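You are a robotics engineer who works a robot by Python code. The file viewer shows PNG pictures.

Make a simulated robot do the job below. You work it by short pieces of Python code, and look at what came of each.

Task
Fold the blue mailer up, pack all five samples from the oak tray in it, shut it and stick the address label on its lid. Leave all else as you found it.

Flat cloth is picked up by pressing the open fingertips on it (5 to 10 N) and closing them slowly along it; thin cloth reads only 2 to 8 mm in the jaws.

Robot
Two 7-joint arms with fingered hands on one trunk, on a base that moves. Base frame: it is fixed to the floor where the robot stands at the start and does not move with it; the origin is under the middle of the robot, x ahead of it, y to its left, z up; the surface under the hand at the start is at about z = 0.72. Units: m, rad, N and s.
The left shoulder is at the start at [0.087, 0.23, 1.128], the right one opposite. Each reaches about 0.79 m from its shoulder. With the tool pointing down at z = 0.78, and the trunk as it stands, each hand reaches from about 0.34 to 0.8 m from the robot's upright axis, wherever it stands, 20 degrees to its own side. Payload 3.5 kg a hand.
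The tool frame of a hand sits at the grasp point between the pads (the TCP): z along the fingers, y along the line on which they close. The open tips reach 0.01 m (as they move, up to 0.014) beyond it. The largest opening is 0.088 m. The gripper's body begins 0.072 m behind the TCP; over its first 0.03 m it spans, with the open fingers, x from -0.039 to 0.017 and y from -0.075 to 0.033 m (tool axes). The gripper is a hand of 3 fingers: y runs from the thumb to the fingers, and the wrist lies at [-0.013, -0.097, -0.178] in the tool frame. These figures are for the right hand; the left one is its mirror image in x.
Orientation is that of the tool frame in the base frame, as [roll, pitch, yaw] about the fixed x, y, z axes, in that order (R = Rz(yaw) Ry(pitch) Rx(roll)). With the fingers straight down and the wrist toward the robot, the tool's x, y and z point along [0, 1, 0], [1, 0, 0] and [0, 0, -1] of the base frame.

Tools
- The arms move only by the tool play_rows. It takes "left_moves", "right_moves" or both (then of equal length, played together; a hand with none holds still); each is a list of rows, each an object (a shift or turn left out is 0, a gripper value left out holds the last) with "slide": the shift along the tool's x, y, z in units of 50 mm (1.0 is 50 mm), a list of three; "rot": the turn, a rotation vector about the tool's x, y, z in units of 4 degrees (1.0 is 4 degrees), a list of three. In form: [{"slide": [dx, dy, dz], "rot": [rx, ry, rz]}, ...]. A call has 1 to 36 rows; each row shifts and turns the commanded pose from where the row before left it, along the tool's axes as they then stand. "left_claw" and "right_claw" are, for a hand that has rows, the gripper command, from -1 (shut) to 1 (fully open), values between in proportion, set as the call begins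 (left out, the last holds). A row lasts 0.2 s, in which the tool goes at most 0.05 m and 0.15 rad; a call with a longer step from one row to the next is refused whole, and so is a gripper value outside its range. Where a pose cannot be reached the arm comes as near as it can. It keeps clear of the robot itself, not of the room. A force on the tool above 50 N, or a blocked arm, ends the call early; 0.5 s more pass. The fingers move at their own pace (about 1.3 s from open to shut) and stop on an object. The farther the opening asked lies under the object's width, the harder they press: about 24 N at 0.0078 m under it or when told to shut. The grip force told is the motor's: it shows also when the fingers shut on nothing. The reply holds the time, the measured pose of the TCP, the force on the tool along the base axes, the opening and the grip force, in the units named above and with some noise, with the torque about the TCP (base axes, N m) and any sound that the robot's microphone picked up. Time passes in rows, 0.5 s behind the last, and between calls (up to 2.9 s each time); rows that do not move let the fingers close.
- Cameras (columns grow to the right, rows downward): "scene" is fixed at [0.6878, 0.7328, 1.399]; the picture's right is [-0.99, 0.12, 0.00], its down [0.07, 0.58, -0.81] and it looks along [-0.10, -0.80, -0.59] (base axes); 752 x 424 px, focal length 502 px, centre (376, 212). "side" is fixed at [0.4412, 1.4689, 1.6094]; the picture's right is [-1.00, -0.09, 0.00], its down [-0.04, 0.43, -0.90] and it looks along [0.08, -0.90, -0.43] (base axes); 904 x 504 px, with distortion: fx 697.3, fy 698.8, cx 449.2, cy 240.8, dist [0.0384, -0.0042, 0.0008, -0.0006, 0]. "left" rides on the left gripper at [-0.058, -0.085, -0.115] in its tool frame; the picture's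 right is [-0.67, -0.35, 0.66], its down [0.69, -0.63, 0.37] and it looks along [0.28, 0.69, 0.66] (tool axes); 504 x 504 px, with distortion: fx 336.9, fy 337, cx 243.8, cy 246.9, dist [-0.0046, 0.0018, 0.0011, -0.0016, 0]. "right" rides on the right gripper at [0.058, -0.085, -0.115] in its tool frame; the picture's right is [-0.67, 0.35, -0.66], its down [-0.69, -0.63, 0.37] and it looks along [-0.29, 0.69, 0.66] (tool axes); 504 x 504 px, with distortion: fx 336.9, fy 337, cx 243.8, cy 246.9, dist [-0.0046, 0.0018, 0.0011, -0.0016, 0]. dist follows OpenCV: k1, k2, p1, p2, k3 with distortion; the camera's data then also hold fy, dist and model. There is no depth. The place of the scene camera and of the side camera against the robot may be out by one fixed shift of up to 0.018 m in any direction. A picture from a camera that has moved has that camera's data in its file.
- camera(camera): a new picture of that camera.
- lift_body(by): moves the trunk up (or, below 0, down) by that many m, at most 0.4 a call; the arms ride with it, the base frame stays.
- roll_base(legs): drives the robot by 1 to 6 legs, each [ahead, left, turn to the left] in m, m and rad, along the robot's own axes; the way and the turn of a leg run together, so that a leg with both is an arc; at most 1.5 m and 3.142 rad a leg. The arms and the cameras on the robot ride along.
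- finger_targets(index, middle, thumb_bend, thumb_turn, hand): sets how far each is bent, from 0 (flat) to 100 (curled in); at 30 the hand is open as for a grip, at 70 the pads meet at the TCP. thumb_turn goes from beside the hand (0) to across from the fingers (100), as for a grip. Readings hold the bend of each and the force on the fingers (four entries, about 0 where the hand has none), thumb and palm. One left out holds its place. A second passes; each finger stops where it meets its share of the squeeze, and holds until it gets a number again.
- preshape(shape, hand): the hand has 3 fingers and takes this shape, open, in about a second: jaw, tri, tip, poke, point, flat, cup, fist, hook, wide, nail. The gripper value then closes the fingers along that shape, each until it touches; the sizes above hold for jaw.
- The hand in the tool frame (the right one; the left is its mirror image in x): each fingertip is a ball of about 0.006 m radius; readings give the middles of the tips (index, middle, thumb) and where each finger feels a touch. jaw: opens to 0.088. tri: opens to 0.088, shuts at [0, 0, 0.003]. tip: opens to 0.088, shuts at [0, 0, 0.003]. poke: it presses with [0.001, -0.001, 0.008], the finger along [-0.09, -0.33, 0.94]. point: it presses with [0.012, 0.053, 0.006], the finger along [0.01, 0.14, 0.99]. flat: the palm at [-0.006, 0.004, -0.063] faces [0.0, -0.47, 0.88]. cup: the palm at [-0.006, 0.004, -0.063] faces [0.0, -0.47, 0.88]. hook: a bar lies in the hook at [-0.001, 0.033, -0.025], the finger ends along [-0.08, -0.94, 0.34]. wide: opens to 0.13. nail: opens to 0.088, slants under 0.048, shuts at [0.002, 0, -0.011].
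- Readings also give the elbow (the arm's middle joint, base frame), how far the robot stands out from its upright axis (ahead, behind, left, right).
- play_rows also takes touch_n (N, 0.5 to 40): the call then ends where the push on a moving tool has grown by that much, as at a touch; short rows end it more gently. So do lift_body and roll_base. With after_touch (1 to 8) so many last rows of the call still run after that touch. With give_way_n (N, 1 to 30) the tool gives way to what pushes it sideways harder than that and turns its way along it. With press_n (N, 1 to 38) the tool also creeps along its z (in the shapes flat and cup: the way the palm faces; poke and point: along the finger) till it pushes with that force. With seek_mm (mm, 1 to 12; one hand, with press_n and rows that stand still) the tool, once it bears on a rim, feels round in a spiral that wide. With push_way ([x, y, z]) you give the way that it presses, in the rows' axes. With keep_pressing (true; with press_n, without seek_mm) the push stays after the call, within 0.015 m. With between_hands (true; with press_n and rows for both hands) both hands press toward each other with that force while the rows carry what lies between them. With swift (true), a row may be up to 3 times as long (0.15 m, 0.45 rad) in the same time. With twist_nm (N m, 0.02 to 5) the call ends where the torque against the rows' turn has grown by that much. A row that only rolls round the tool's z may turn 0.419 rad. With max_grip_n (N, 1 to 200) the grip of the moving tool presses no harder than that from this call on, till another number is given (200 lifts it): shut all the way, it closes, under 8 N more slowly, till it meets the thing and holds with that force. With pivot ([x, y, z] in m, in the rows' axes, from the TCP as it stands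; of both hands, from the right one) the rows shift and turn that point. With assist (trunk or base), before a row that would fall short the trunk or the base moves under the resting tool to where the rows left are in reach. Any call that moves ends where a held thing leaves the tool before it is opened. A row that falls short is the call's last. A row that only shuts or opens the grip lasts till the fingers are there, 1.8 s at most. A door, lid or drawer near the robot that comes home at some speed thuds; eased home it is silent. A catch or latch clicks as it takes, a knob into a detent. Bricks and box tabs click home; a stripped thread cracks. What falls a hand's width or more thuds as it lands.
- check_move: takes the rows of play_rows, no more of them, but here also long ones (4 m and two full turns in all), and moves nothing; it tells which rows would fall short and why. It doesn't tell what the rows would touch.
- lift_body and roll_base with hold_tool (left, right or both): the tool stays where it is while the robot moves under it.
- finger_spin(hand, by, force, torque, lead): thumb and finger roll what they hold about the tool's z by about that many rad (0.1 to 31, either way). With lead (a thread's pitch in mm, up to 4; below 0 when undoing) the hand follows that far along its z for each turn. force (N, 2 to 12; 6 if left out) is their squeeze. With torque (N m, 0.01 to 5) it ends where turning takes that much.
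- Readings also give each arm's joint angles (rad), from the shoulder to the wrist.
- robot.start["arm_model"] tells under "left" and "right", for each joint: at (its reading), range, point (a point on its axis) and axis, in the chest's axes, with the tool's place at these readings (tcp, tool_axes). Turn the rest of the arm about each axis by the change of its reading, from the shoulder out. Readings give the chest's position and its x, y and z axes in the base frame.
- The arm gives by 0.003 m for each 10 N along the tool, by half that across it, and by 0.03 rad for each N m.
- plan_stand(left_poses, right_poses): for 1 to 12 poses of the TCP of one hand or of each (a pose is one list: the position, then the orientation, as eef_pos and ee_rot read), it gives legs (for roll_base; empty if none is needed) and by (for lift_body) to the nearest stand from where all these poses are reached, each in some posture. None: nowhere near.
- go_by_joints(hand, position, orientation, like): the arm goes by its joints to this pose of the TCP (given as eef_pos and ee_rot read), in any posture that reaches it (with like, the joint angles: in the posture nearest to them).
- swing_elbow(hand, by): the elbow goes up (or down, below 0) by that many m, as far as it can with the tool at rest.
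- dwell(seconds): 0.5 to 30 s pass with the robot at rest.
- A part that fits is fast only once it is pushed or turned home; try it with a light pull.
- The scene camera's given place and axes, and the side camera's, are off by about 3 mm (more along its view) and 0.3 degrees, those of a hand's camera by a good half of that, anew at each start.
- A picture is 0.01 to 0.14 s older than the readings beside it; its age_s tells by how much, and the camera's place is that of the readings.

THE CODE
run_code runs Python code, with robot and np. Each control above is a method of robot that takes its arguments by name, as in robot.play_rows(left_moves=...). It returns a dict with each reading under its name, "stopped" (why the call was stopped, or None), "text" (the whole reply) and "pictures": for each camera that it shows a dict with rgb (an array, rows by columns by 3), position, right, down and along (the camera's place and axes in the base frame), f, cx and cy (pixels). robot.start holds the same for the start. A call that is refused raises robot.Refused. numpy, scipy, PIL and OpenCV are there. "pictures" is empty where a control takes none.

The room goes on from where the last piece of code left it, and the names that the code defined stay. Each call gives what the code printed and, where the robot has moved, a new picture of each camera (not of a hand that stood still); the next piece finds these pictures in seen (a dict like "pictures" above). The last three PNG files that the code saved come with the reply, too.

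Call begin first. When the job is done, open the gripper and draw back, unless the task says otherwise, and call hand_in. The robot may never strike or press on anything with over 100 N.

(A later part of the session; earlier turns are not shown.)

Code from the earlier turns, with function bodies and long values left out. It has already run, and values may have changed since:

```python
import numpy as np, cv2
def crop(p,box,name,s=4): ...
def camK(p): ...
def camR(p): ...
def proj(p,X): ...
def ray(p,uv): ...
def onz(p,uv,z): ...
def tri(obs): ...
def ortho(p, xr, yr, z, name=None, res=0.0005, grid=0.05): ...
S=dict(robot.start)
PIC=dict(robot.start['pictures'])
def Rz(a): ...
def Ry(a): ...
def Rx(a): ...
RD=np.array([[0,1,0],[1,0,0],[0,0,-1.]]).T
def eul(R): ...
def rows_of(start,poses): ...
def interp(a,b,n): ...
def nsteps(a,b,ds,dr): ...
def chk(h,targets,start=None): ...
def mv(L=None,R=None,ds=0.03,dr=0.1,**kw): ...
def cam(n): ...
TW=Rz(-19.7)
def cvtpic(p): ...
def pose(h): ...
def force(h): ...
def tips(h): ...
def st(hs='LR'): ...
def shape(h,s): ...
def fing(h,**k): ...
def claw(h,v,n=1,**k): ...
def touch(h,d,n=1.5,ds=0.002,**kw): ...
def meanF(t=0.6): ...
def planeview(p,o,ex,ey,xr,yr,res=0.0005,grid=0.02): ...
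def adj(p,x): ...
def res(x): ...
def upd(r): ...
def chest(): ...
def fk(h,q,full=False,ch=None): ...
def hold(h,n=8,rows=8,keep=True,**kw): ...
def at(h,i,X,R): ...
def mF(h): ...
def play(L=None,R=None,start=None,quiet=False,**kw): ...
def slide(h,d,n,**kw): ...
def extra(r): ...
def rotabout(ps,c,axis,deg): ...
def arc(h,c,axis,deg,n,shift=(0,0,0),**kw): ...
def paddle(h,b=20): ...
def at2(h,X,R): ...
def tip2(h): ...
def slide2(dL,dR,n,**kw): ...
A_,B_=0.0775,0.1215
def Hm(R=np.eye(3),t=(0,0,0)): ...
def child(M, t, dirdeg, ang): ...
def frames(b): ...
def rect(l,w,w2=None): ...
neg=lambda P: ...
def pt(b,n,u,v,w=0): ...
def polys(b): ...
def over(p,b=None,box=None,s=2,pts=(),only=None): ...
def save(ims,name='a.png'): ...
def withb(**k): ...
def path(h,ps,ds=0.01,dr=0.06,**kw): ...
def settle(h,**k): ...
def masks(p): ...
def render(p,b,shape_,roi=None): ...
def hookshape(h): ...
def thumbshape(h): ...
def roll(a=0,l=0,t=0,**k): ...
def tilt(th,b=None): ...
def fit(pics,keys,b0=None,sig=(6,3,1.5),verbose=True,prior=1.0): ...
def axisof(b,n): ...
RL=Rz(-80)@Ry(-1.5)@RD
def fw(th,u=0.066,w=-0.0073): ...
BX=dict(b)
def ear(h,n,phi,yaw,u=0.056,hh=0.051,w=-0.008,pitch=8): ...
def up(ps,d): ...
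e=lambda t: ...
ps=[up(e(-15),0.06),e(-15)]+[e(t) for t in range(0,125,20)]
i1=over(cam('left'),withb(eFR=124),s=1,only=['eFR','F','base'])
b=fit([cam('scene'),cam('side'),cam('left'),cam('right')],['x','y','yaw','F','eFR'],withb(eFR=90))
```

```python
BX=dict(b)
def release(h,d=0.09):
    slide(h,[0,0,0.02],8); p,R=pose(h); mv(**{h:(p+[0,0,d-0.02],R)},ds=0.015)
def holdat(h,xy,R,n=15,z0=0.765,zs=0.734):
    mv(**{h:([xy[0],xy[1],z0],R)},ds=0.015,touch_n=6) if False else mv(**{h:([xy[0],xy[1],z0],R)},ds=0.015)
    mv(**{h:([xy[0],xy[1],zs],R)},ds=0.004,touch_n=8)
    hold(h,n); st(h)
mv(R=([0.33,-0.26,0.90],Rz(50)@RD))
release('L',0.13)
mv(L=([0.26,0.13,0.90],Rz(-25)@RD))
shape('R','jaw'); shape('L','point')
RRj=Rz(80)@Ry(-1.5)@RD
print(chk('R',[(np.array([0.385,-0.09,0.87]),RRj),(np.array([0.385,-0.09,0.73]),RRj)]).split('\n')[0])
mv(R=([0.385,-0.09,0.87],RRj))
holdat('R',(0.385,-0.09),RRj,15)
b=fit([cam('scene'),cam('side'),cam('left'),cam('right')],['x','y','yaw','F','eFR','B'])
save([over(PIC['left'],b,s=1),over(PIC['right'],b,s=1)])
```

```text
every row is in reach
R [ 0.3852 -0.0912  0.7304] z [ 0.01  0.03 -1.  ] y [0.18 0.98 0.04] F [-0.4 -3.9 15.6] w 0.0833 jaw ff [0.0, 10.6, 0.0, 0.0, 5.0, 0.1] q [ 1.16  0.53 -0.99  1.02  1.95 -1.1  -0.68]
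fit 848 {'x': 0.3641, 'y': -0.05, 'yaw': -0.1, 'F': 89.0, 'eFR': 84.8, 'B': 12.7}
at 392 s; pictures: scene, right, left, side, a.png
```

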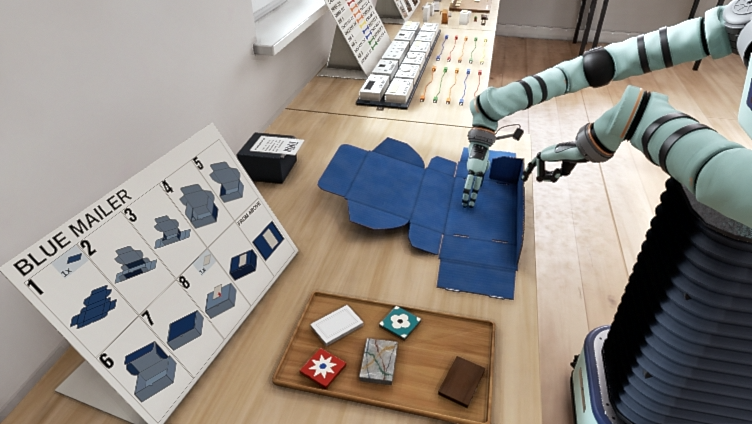

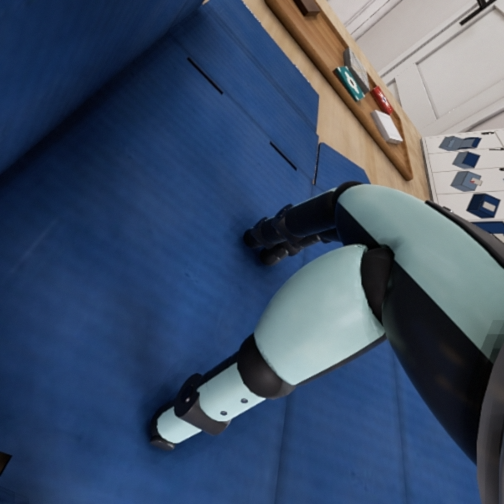

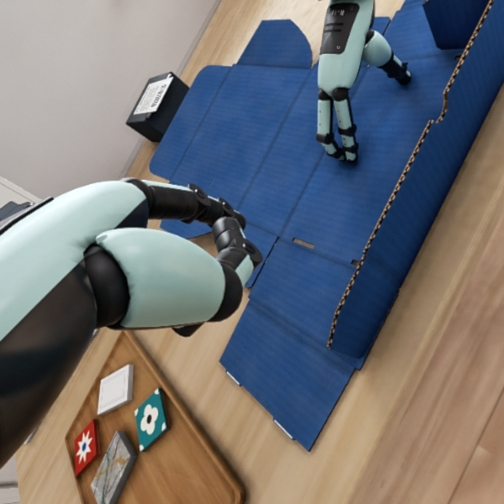

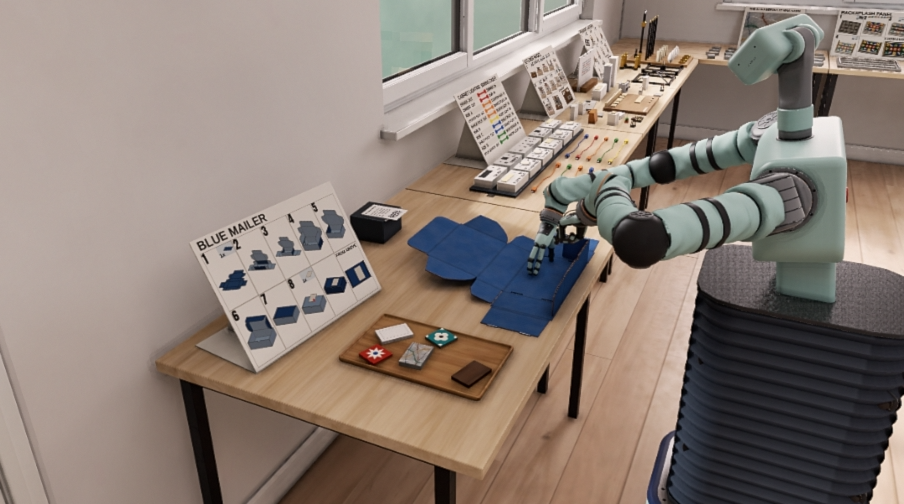

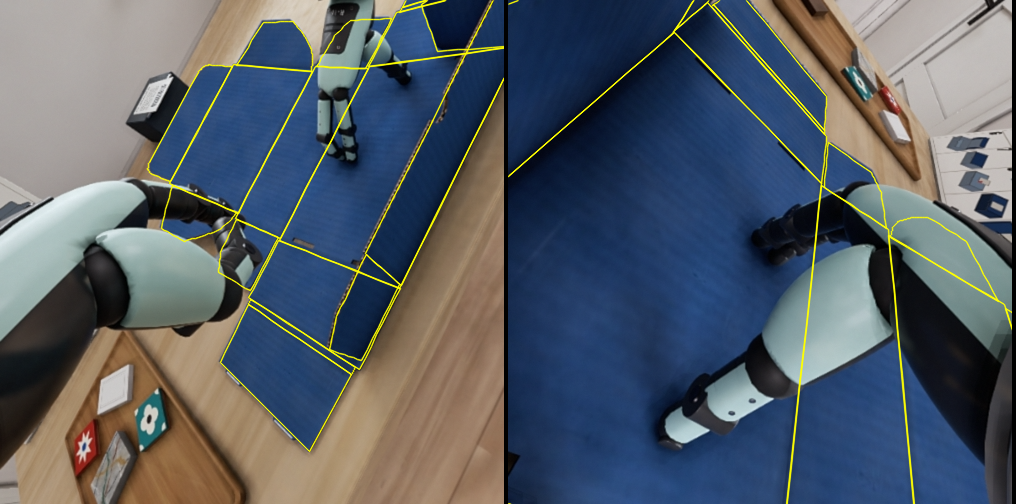

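```python
BX=dict(b)
e=lambda t:ear('L','eFL',t,np.interp(t,[0,120],[-20,-50]))
ps=[up(e(-15),0.06),e(-15)]+[e(t) for t in range(0,129,16)]
print(chk('L',ps).split('\n')[0])
path('L',ps[:1],ds=0.03,dr=0.1); path('L',ps[1:2],ds=0.01,touch_n=3)
path('L',[e(t) for t in range(-10,127,8)],touch_n=6)
meanF(1.0); print(tips('L')[0],mF('L'),S['left_finger forces'])
path('L',[e(t) for t in range(118,65,-8)])
path('L',[up(e(68),0.06)]); meanF(0.5)
b=fit([cam('scene'),cam('side'),cam('left'),cam('right')],['x','y','yaw','F','eFL'],withb(eFL=88))
save([over(PIC['left'],b,s=1,only=['eFL','F','base']),over(PIC['right'],b,s=1,only=['eFL','F','base'])])
```

```text
every row is in reach
[0.3364 0.0458 0.7727] [0.0611 0.9566 0.36  ] [0.8, 0.1, 0.1, 0.1, 0.0, 0.1]
fit 1019 {'x': 0.3633, 'y': -0.0488, 'yaw': -0.1, 'F': 89.1, 'eFL': 83.0}
at 408 s; pictures: scene, right, left, side, a.png
```

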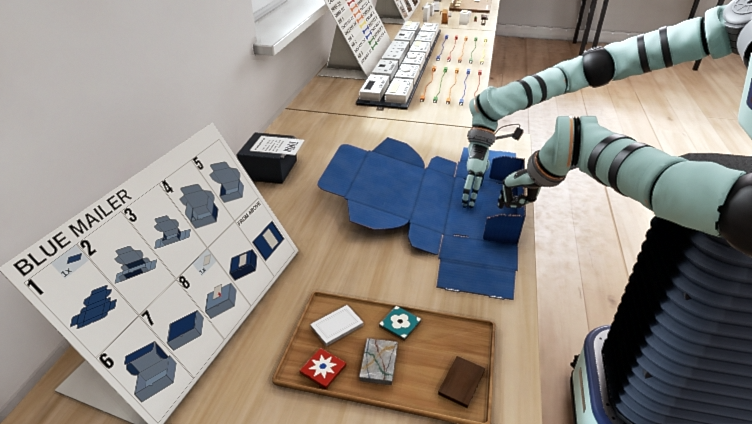

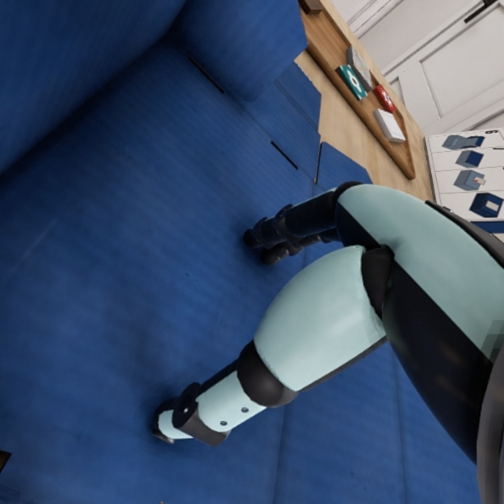

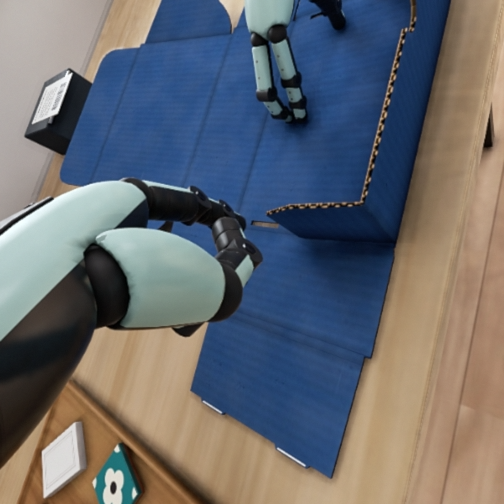

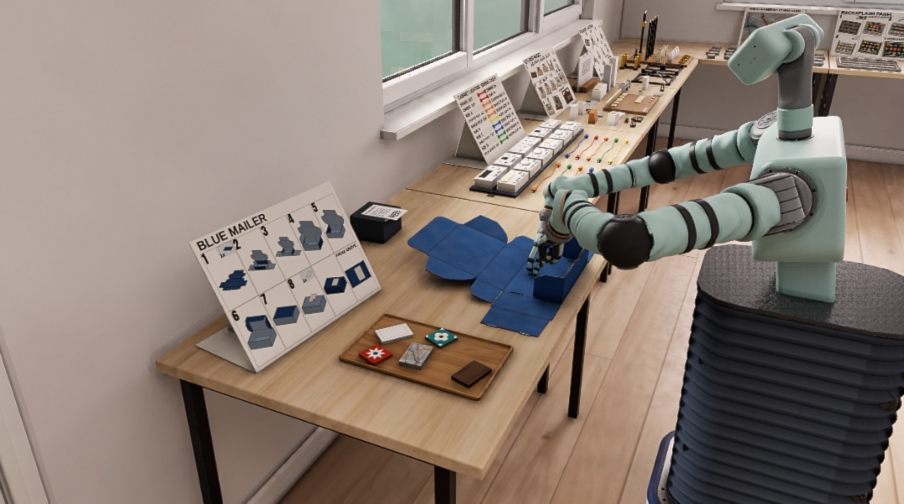

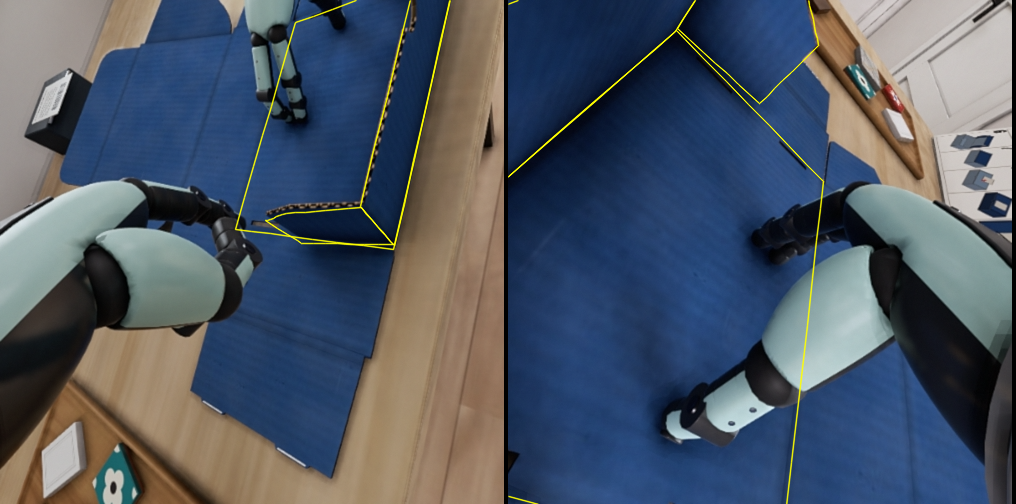

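```python
BX=dict(b)
mv(L=([0.26,0.13,0.92],Rz(-25)@RD))
release('R',0.15)
mv(R=([0.28,-0.22,0.92],Rz(25)@RD))
shape('L','hook'); meanF(1.0); print(S['left_fingertips'])
def wp(ps): return list(map(float,TW@ps[0]))+eul(TW@ps[1])
RLh=Rz(-10)@Ry(-12)@RD; RRk=Rz(45)@Ry(-1.5)@RD
Lp=[at2('L',[0.755,0.02,0.80],RLh),at2('L',[0.725,0.02,0.735],RLh),at2('L',[0.66,0.02,0.785],RLh)]
Rp=[(np.array([0.385,-0.09,0.73]),RRj),(np.array([0.57,-0.09,0.73]),RRk)]
r=robot.plan_stand(left_poses=[wp(p) for p in Lp],right_poses=[wp(p) for p in Rp]); print(r['text'])
```

```text
[[-0.0068, 0.0277, -0.0139], [0.0093, 0.031, -0.0085], [-0.0417, 0.0404, -0.035]]
legs: [[0.225, 0.0, 0.0]]
by: -0.1
at 421 s; pictures: scene, right, left, side
```

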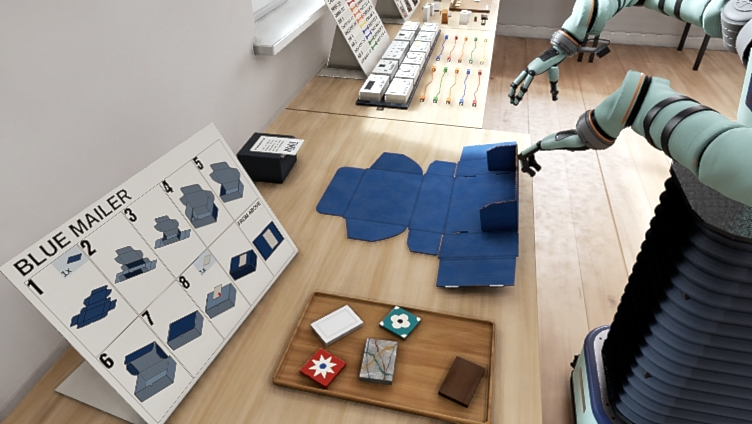

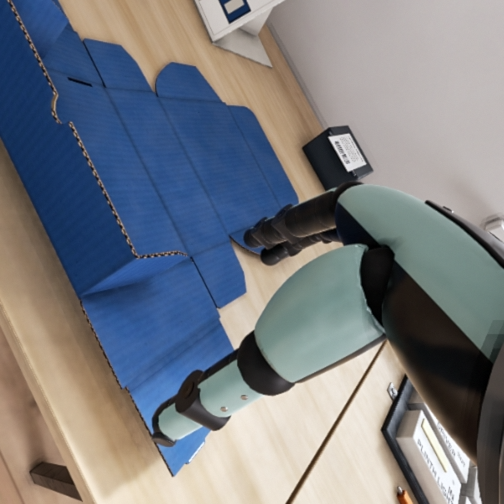

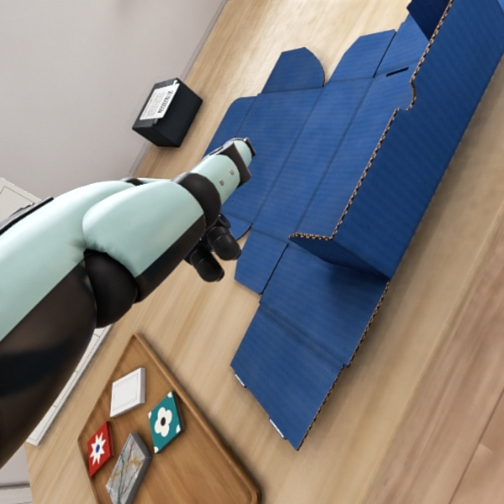

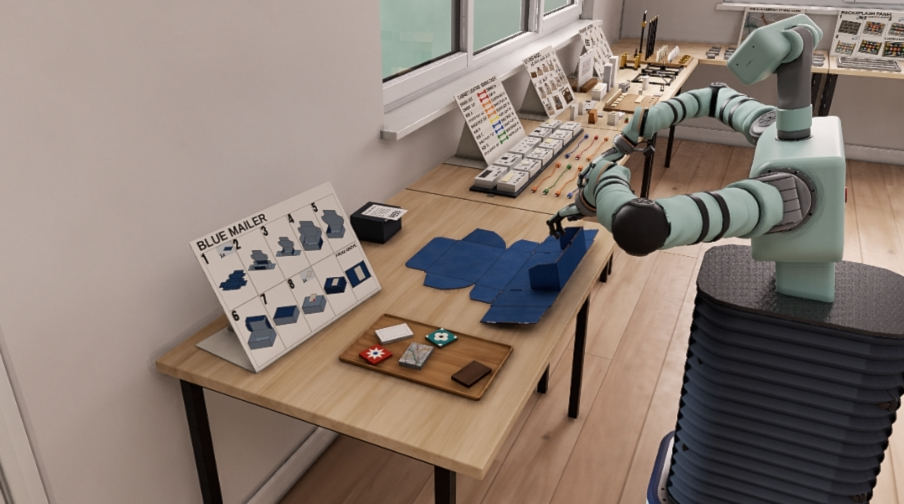

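```python
p=cam('scene')
for uv in [(668,165),(640,205),(600,300),(574,370)]:
    d=ray(p,uv)[0]
    print(uv,[np.round(p['position']+d*(y-p['position'][1])/d[1],3) for y in (-0.03,-0.2)])
print(S['stands out'])
mv(L=([0.30,0.15,0.97],Rz(-20)@RD),R=([0.30,-0.24,0.97],Rz(20)@RD))
roll(0.17,-0.03)
r=upd(robot.lift_body(by=-0.08,hold_tool='both')); extra(r); print(chest(),S['trunk travel left (down, up)']); st()
print(chk('L',[up(Lp[0],0.1)]+Lp).split('\n')[0]); print(chk('R',[up(Rp[0],0.15),Rp[0],up(Rp[0],0.1),Rp[1]]).split('\n')[0])
```

```text
(668, 165) [array([ 0.026, -0.03 ,  0.89 ]), array([-0.04, -0.2 ,  0.8 ])]
(640, 205) [array([ 0.048, -0.03 ,  0.791]), array([-0.013, -0.2  ,  0.684])]
(600, 300) [array([ 0.057, -0.03 ,  0.51 ]), array([-0.002, -0.2  ,  0.353])]
(574, 370) [array([ 0.058, -0.03 ,  0.241]), array([-0.002, -0.2  ,  0.035])]
[0.551, 0.263, 0.542, 0.552]
robot [-0.0386 -0.0629] -0.1
(array([ 0.0309, -0.0626,  1.0156]), array([[ 0.9485,  0.005 ,  0.3167],
       [-0.0046,  1.    , -0.0016],
       [-0.3167,  0.0001,  0.9485]])) [-0.104, 0.351]
L [0.4659 0.119  0.9732] z [-0. -0. -1.] y [ 0.94 -0.34 -0.  ] F [-0.9 -0.1 -0.1] w 0.0397 hook ff [0.0, 0.0, 0.0, 0.0, 0.0, 0.0] q [ 1.81  1.51 -1.01  2.22  1.94 -1.53  1.33]
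R [ 0.4668 -0.2714  0.9722] z [ 0. -0. -1.] y [0.94 0.34 0.  ] F [ 0.2 -0.2  0.1] w 0.0875 jaw ff [0.0, 0.1, 0.0, 0.0, 0.0, 0.1] q [ 1.69  1.56 -0.9   2.21  1.96 -1.52  1.24]
every row is in reach
every row is in reach
at 427 s; pictures: scene, right, left, side
```

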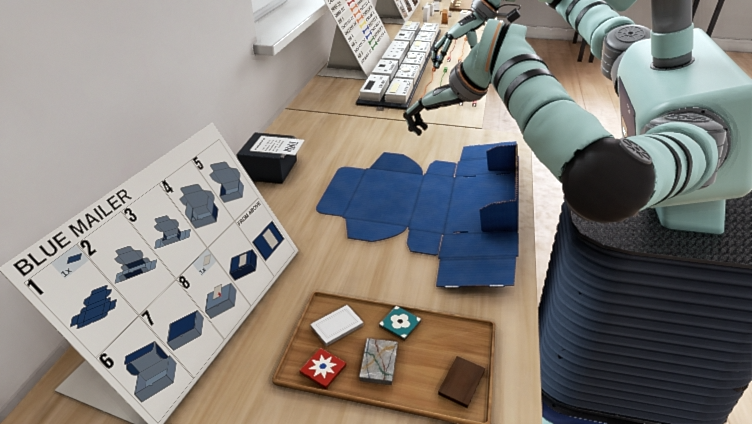

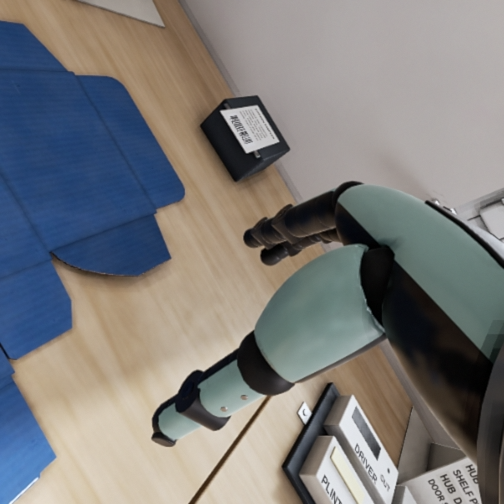

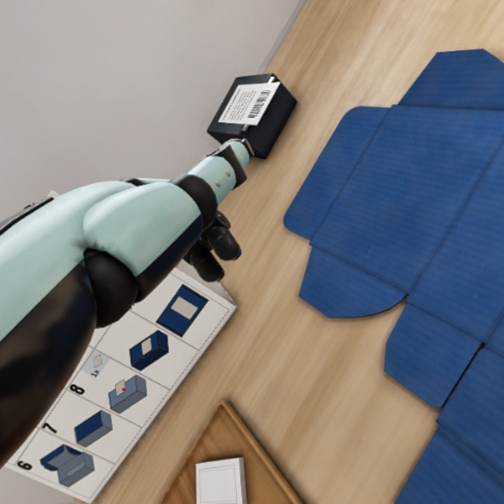

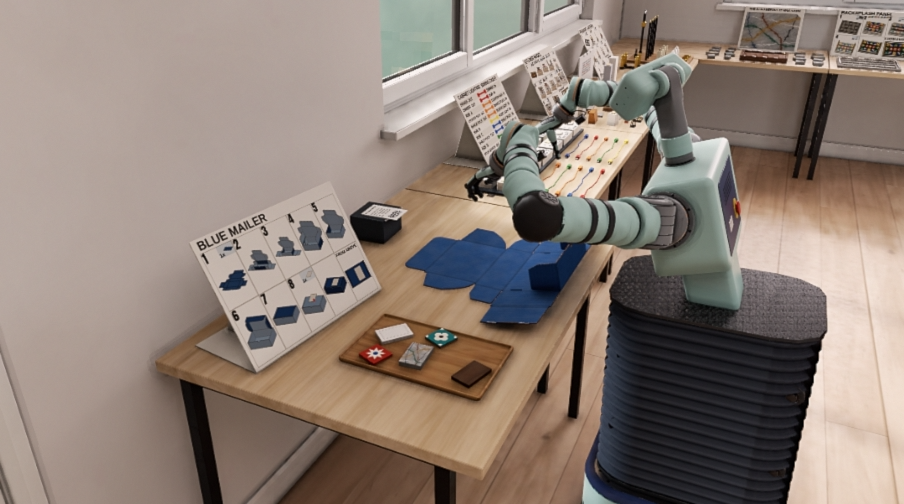

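```python
mv(R=([0.39,-0.09,0.87],RRj),L=([0.62,0.07,0.93],Rz(-10)@RD))
holdat('R',(0.39,-0.09),RRj,12)
b=fit([cam('scene'),cam('side'),cam('left'),cam('right')],['x','y','yaw','B','lid','tuck','dL','dR'])
print(pt(b,'tuck',0.071,0.06),S['left_elbow'],S['right_elbow'])
save([over(PIC['left'],b,s=1),over(PIC['scene'],b,(300,120,570,310),2.4)])
```

```text
R [ 0.3893 -0.0891  0.7307] z [ 0.01  0.03 -1.  ] y [0.17 0.98 0.03] F [ 0.4 -1.1 12.7] w 0.0875 jaw ff [0.1, 7.8, 0.1, 0.1, 4.4, 0.1] q [ 1.18  0.91 -1.04  2.17  1.47 -1.14  0.34]
fit 486 {'x': 0.3627, 'y': -0.0508, 'yaw': 0.1, 'B': 14.8, 'lid': -0.8, 'tuck': -2.5, 'dL': 1.9, 'dR': 10.8}
[0.7297 0.0099 0.791 ] [0.4382, 0.1867, 1.0573] [0.1308, -0.5442, 0.8958]
at 435 s; pictures: scene, right, left, side, a.png
```

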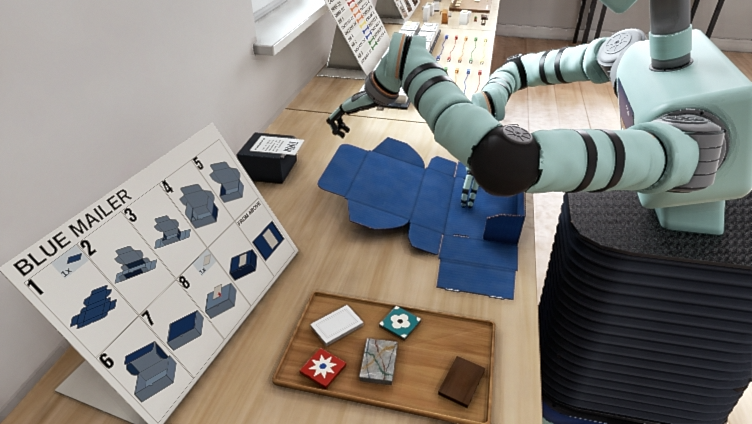

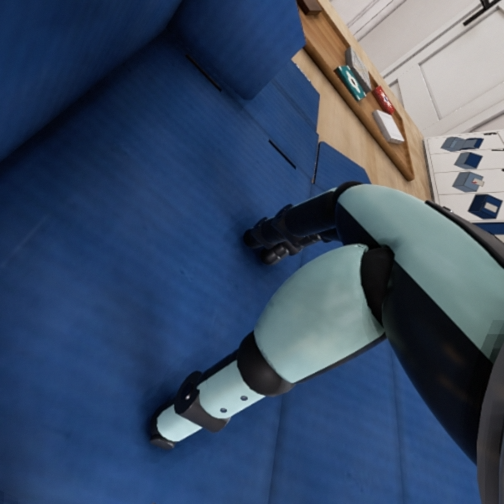

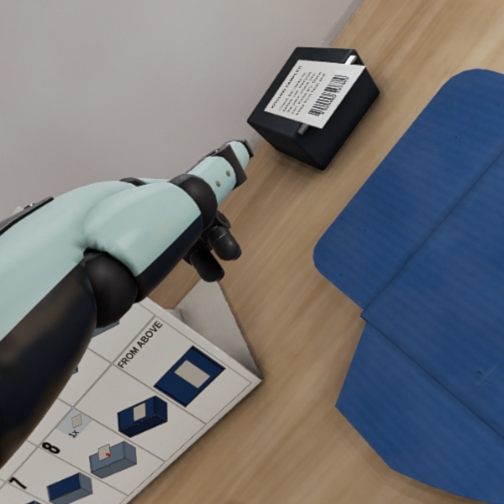

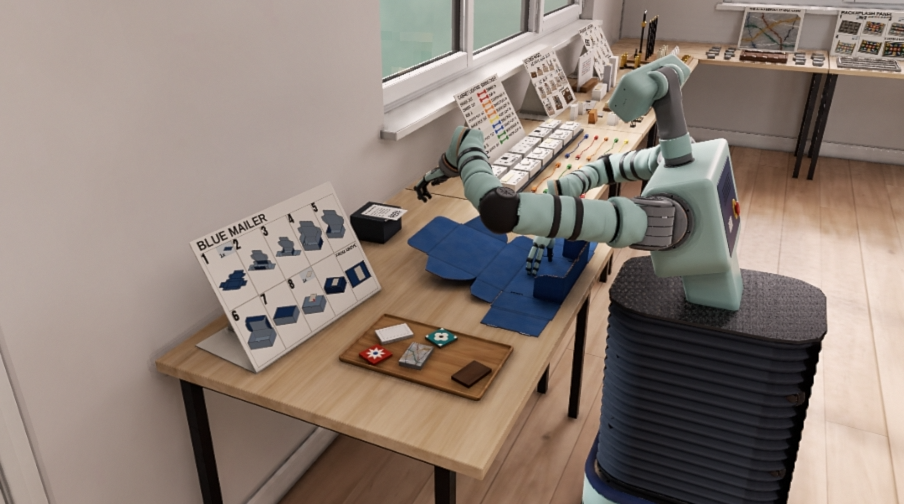

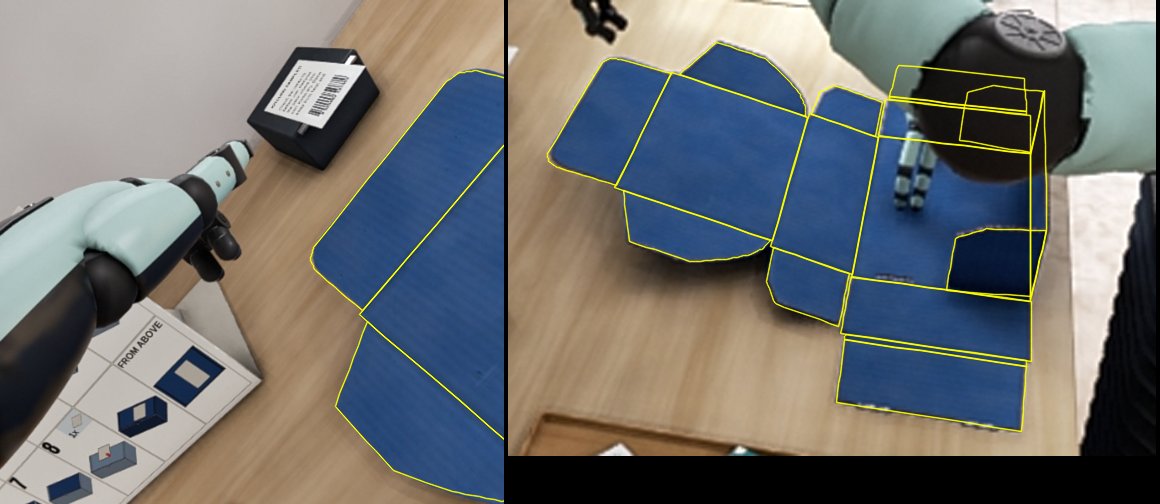

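```python
BX=dict(b)
RLh=Rz(-10)@Ry(-6)@RD
mv(L=at2('L',[0.752,0.012,0.85],RLh))
mv(L=at2('L',[0.752,0.012,0.776],RLh),ds=0.01,touch_n=3)
mv(L=at2('L',[0.722,0.012,0.776],RLh),ds=0.005,touch_n=3)
st('L'); print(tips('L'),S['left_elbow'])
i1=over(cam('left'),BX,s=1)
release('R',0.14)
mv(L=at2('L',[0.729,0.012,0.738],RLh),ds=0.004)
meanF(0.6); print(mF('L'),S['left_finger forces'])
def rock(th,**k):
    b=withb(**k); b['pitch']=th; b['z']=0.7212+A_*np.sin(np.radians(th)); return b
b=fit([cam('scene'),cam('side'),cam('left'),cam('right')],['x','y','yaw','z','pitch','B','lid','tuck'],rock(10))
save([i1,over(PIC['left'],b,s=1),over(PIC['scene'],b,(300,120,570,310),2)])
```

```text
L [0.6937 0.0148 0.7621] z [ 0.11 -0.02 -0.99] y [ 0.98 -0.18  0.11] F [ 2.7 -0.4  0.1] w 0.0397 hook ff [2.1, 0.0, 0.1, 0.0, 0.1, 0.1] q [ 1.58  0.7  -1.21  1.26  1.13 -1.13  1.24]
[[ 0.7196  0.0024  0.7792]
 [ 0.7248  0.0187  0.7739]
 [ 0.723  -0.0322  0.8011]] [0.4449, 0.1103, 0.9604]
[ 0.227  -0.3967  0.32  ] [0.0, 0.1, 0.1, 0.1, 0.1, 0.0]
fit 443 {'x': 0.3609, 'y': -0.0496, 'yaw': 0.1, 'z': 0.7328, 'pitch': 10.4, 'B': 20.5, 'lid': -4.1, 'tuck': -0.2}
at 450 s; pictures: scene, right, left, side, a.png
```

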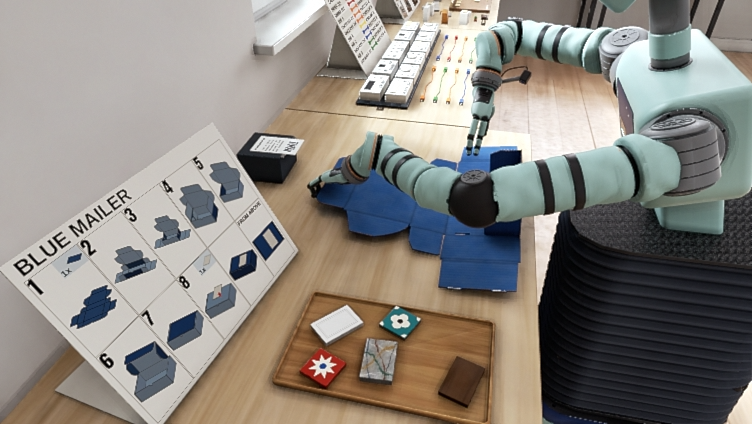

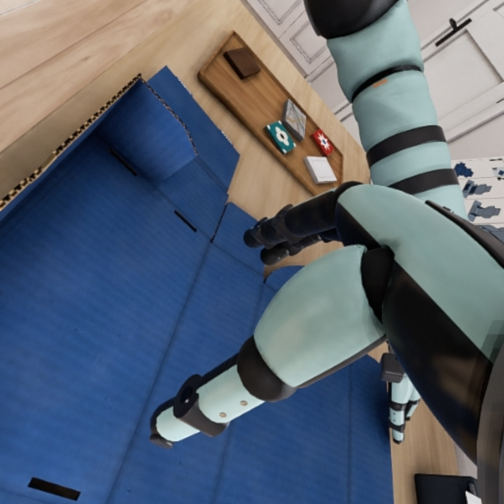

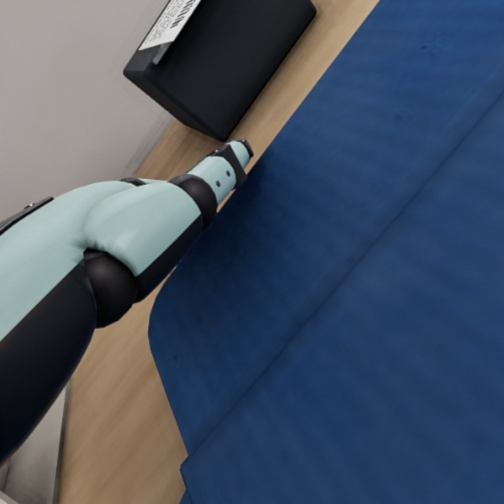

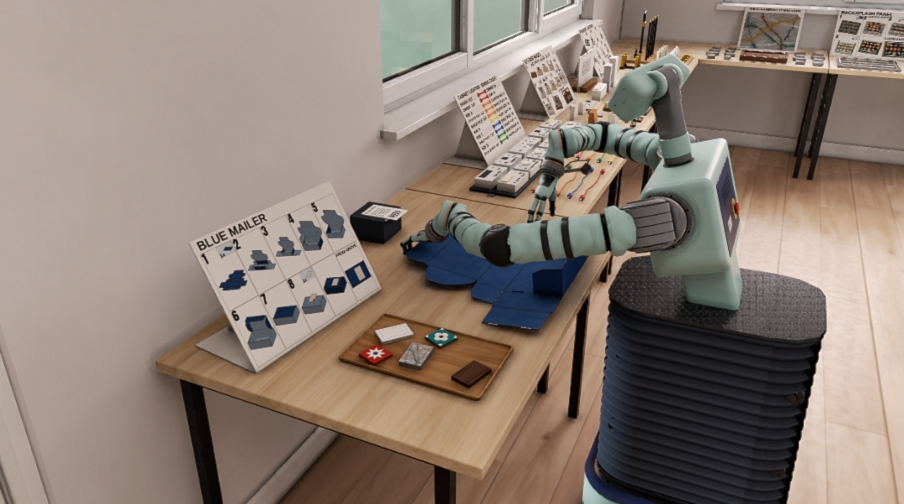

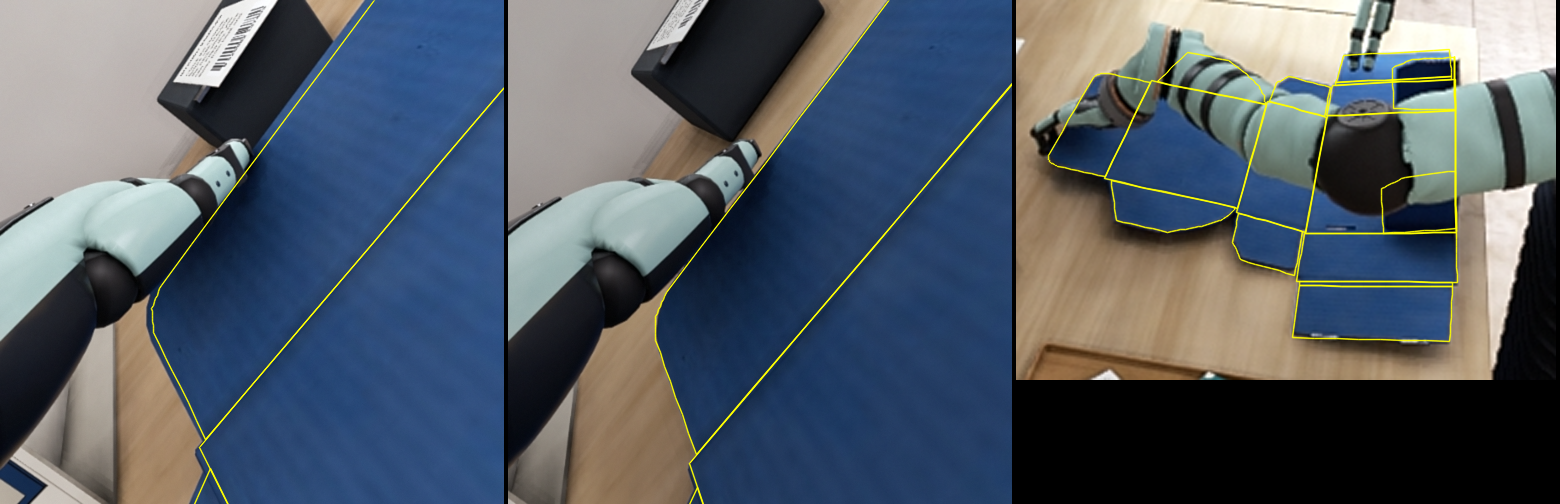

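```python
BX=dict(b)
print(chk('R',[(np.array([0.54,-0.14,0.84]),RRk),(np.array([0.567,-0.11,0.77]),RRk),(np.array([0.567,-0.11,0.73]),RRk)]).split('\n')[0])
mv(R=([0.54,-0.14,0.84],RRk),ds=0.02)
holdat('R',(0.567,-0.11),RRk,20,z0=0.765,zs=0.734)
meanF(0.6); print(mF('L'),S['left_finger forces'],tips('L')[:2])
b=fit([cam('scene'),cam('side'),cam('left'),cam('right')],['x','y','yaw','z','pitch','B','lid','tuck'],rock(16,B=17,lid=-1,tuck=22))
print(axisof(b,'tuck'),pt(b,'tuck',0.071,0.06))
save([over(PIC['left'],b,s=1),over(PIC['right'],b,s=1)])
```

```text
every row is in reach
R [ 0.5665 -0.1099  0.7302] z [ 0.03  0.02 -1.  ] y [0.71 0.7  0.03] F [ 0.1 -4.6 20.4] w 0.0811 jaw ff [0.1, 9.8, 0.0, 0.0, 10.7, 0.0] q [ 1.35  0.8  -1.06  1.67  1.29 -1.09  0.7 ]
[-0.6315  0.6661 -4.11  ] [3.4, 0.1, 0.0, 0.0, 0.1, 0.0] [[0.7253 0.0032 0.7411]
 [0.7315 0.0179 0.7352]]
fit 473 {'x': 0.3621, 'y': -0.0517, 'yaw': 0.9, 'z': 0.7411, 'pitch': 15.9, 'B': 18.4, 'lid': -3.0, 'tuck': 22.4}
(array([ 0.6635, -0.047 ,  0.7219]), array([ 0.0154, -0.9999, -0.    ])) [0.7284 0.014  0.7483]
at 459 s; pictures: scene, right, side, a.png
```

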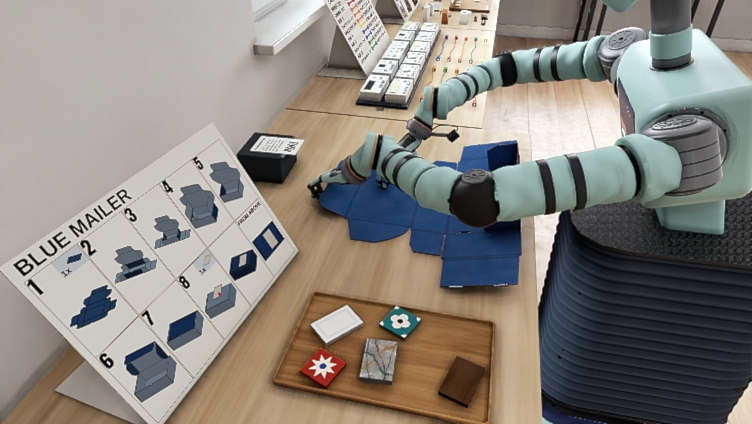

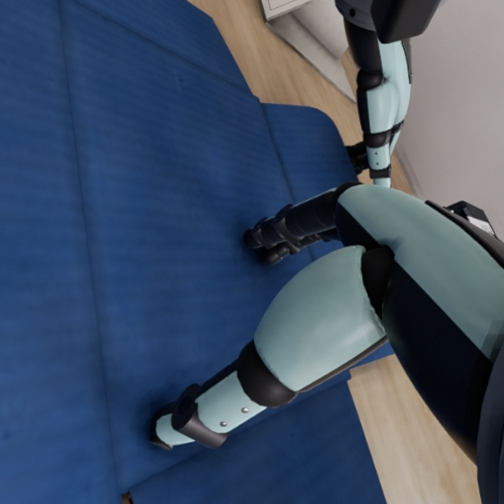

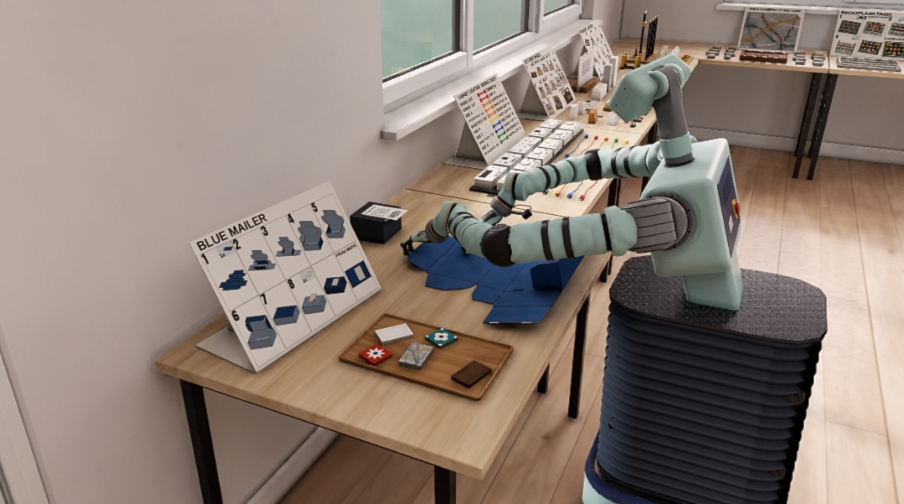

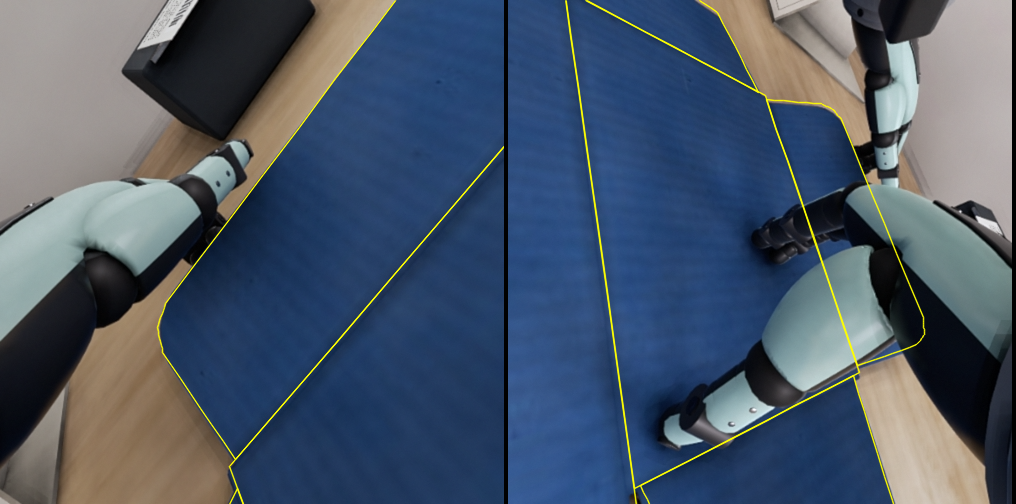

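```python
BX=dict(b)
tk=lambda t,u=0.061: at('L',0,pt(withb(tuck=t),'tuck',u,0.051,-0.0075),Rz(-10)@Ry(np.interp(t,[20,100],[-6,-6]))@RD)
path('L',[tk(26,0.063),tk(32,0.062)]+[tk(t) for t in range(38,105,6)],touch_n=8)
meanF(0.8); print(mF('L'),S['left_finger forces'],tips('L')[0])
b=fit([cam('scene'),cam('side'),cam('left'),cam('right')],['x','y','yaw','tuck'],withb(tuck=102))
i1=over(PIC['left'],b,s=1)
path('L',[tk(t) for t in range(96,53,-7)]); meanF(0.6); print(mF('L'),S['left_finger forces'])
b=fit([cam('scene'),cam('side'),cam('left'),cam('right')],['x','y','yaw','tuck'],withb(tuck=70))
save([i1,over(PIC['left'],b,s=1),over(PIC['right'],b,s=1)])
```

```text
[ 3.4957 -0.5965  0.3   ] [3.2, 0.0, 0.1, 0.0, 0.0, 0.0] [0.6558 0.0051 0.7834]
fit 467 {'x': 0.3605, 'y': -0.0539, 'yaw': 1.3, 'tuck': 100.5}
[ 0.1737 -0.129   0.12  ] [0.0, 0.0, 0.1, 0.1, 0.1, 0.0]
fit 505 {'x': 0.3607, 'y': -0.0539, 'yaw': 1.6, 'tuck': 71.0}
at 471 s; pictures: scene, left, side, a.png
```

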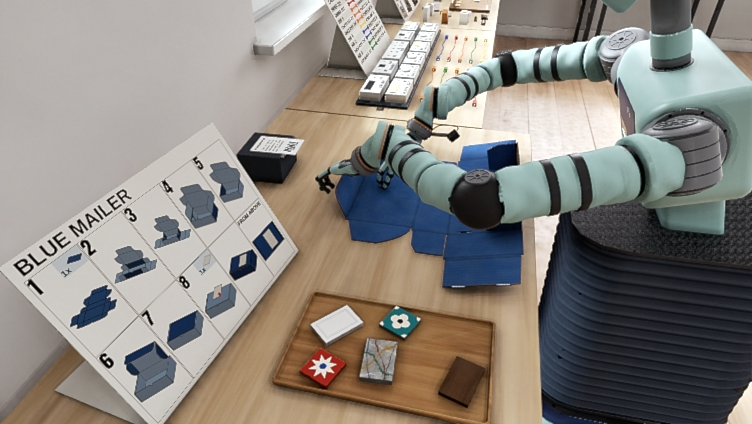

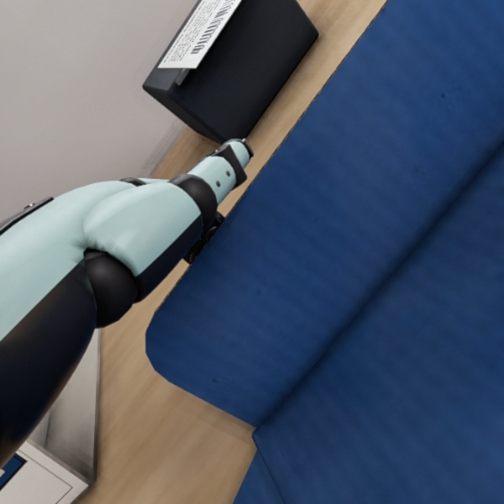

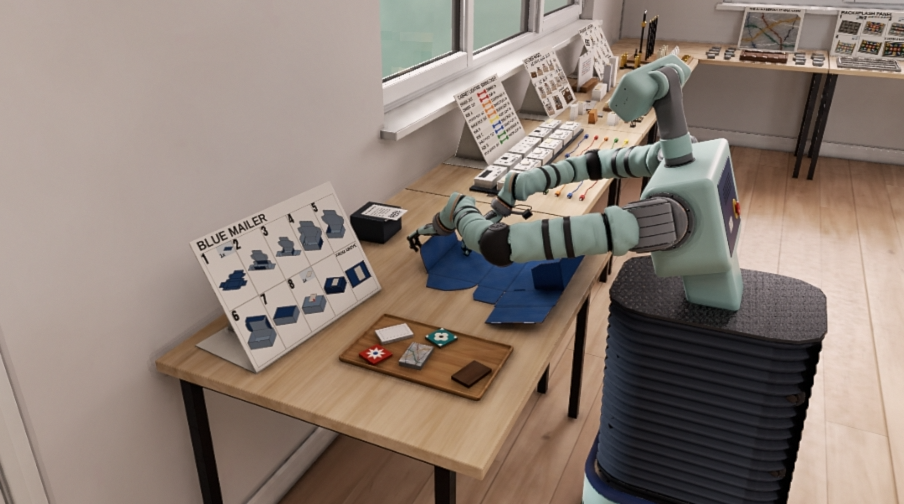

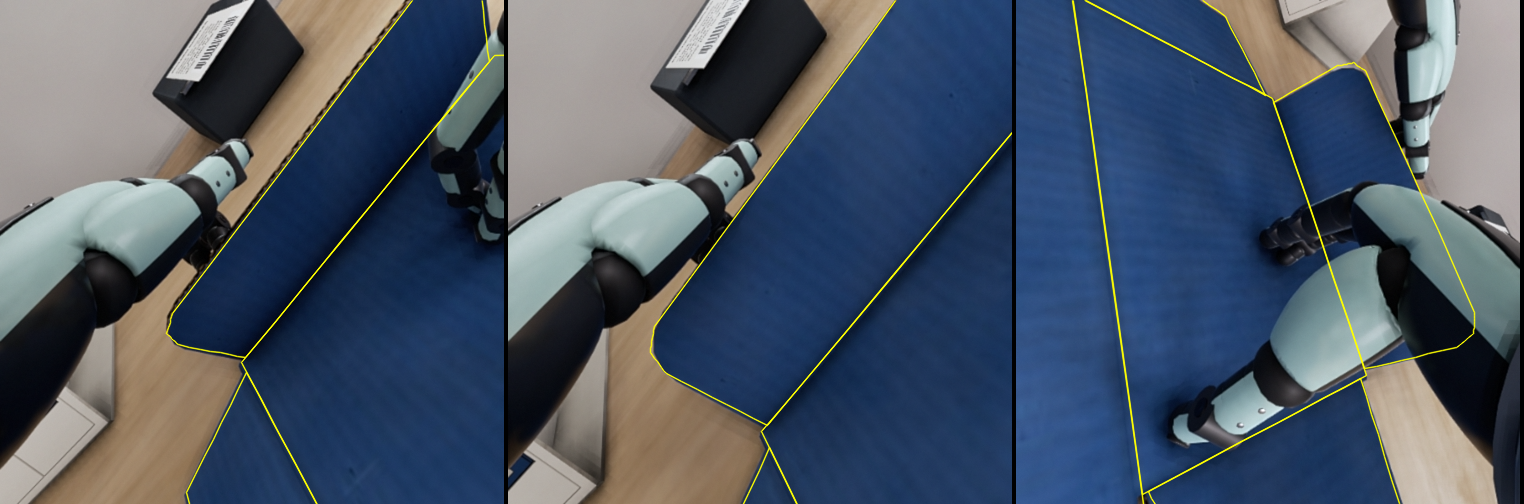

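```python
BX=dict(b)
slide('L',[0.018,0,0.0],5); slide('L',[0,0,0.07],7)
mv(L=([0.58,0.12,0.93],Rz(-5)@Ry(15)@RD))
release('R',0.16)
RRb=Rz(35)@Ry(-1.5)@RD
mv(R=([0.375,-0.10,0.90],RRb))
shape('L','nail'); claw('L',-0.1,7); meanF(0.5); print(S['left_fingertips'])
b=fit([cam('scene'),cam('side'),cam('left'),cam('right')],['x','y','yaw','z','pitch','B','lid','tuck'],rock(16))
mv(R=([0.365,-0.10,0.80],RRb),ds=0.015)
holdat('R',(0.362,-0.10),RRb,16,z0=0.775)
b=fit([cam('scene'),cam('side'),cam('left'),cam('right')],['x','y','yaw','B','lid','tuck','dL','dR'],withb(z=0.7212,pitch=0,B=14,lid=0))
save([over(PIC['left'],b,s=1),over(PIC['right'],b,s=1)])
```

```text
[[-0.0005, 0.0266, -0.0114], [0.0076, -0.0027, -0.0395], [0.0005, -0.0263, -0.0109]]
fit 527 {'x': 0.3597, 'y': -0.0526, 'yaw': 1.0, 'z': 0.7432, 'pitch': 16.2, 'B': 16.0, 'lid': 0.2, 'tuck': 70.3}
R [ 0.3603 -0.1001  0.7306] z [ 0.03  0.02 -1.  ] y [0.82 0.57 0.04] F [-2.2 -2.6 17.3] w 0.0827 jaw ff [0.0, 11.1, 0.0, 0.0, 6.0, 0.0] q [ 1.31  0.88 -1.31  2.45  0.96 -1.65  1.77]
fit 2220 {'x': 0.3556, 'y': -0.0518, 'yaw': 0.7, 'B': 14.7, 'lid': -0.7, 'tuck': 69.3, 'dL': 1.8, 'dR': 10.7}
at 497 s; pictures: scene, right, left, side, a.png
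```

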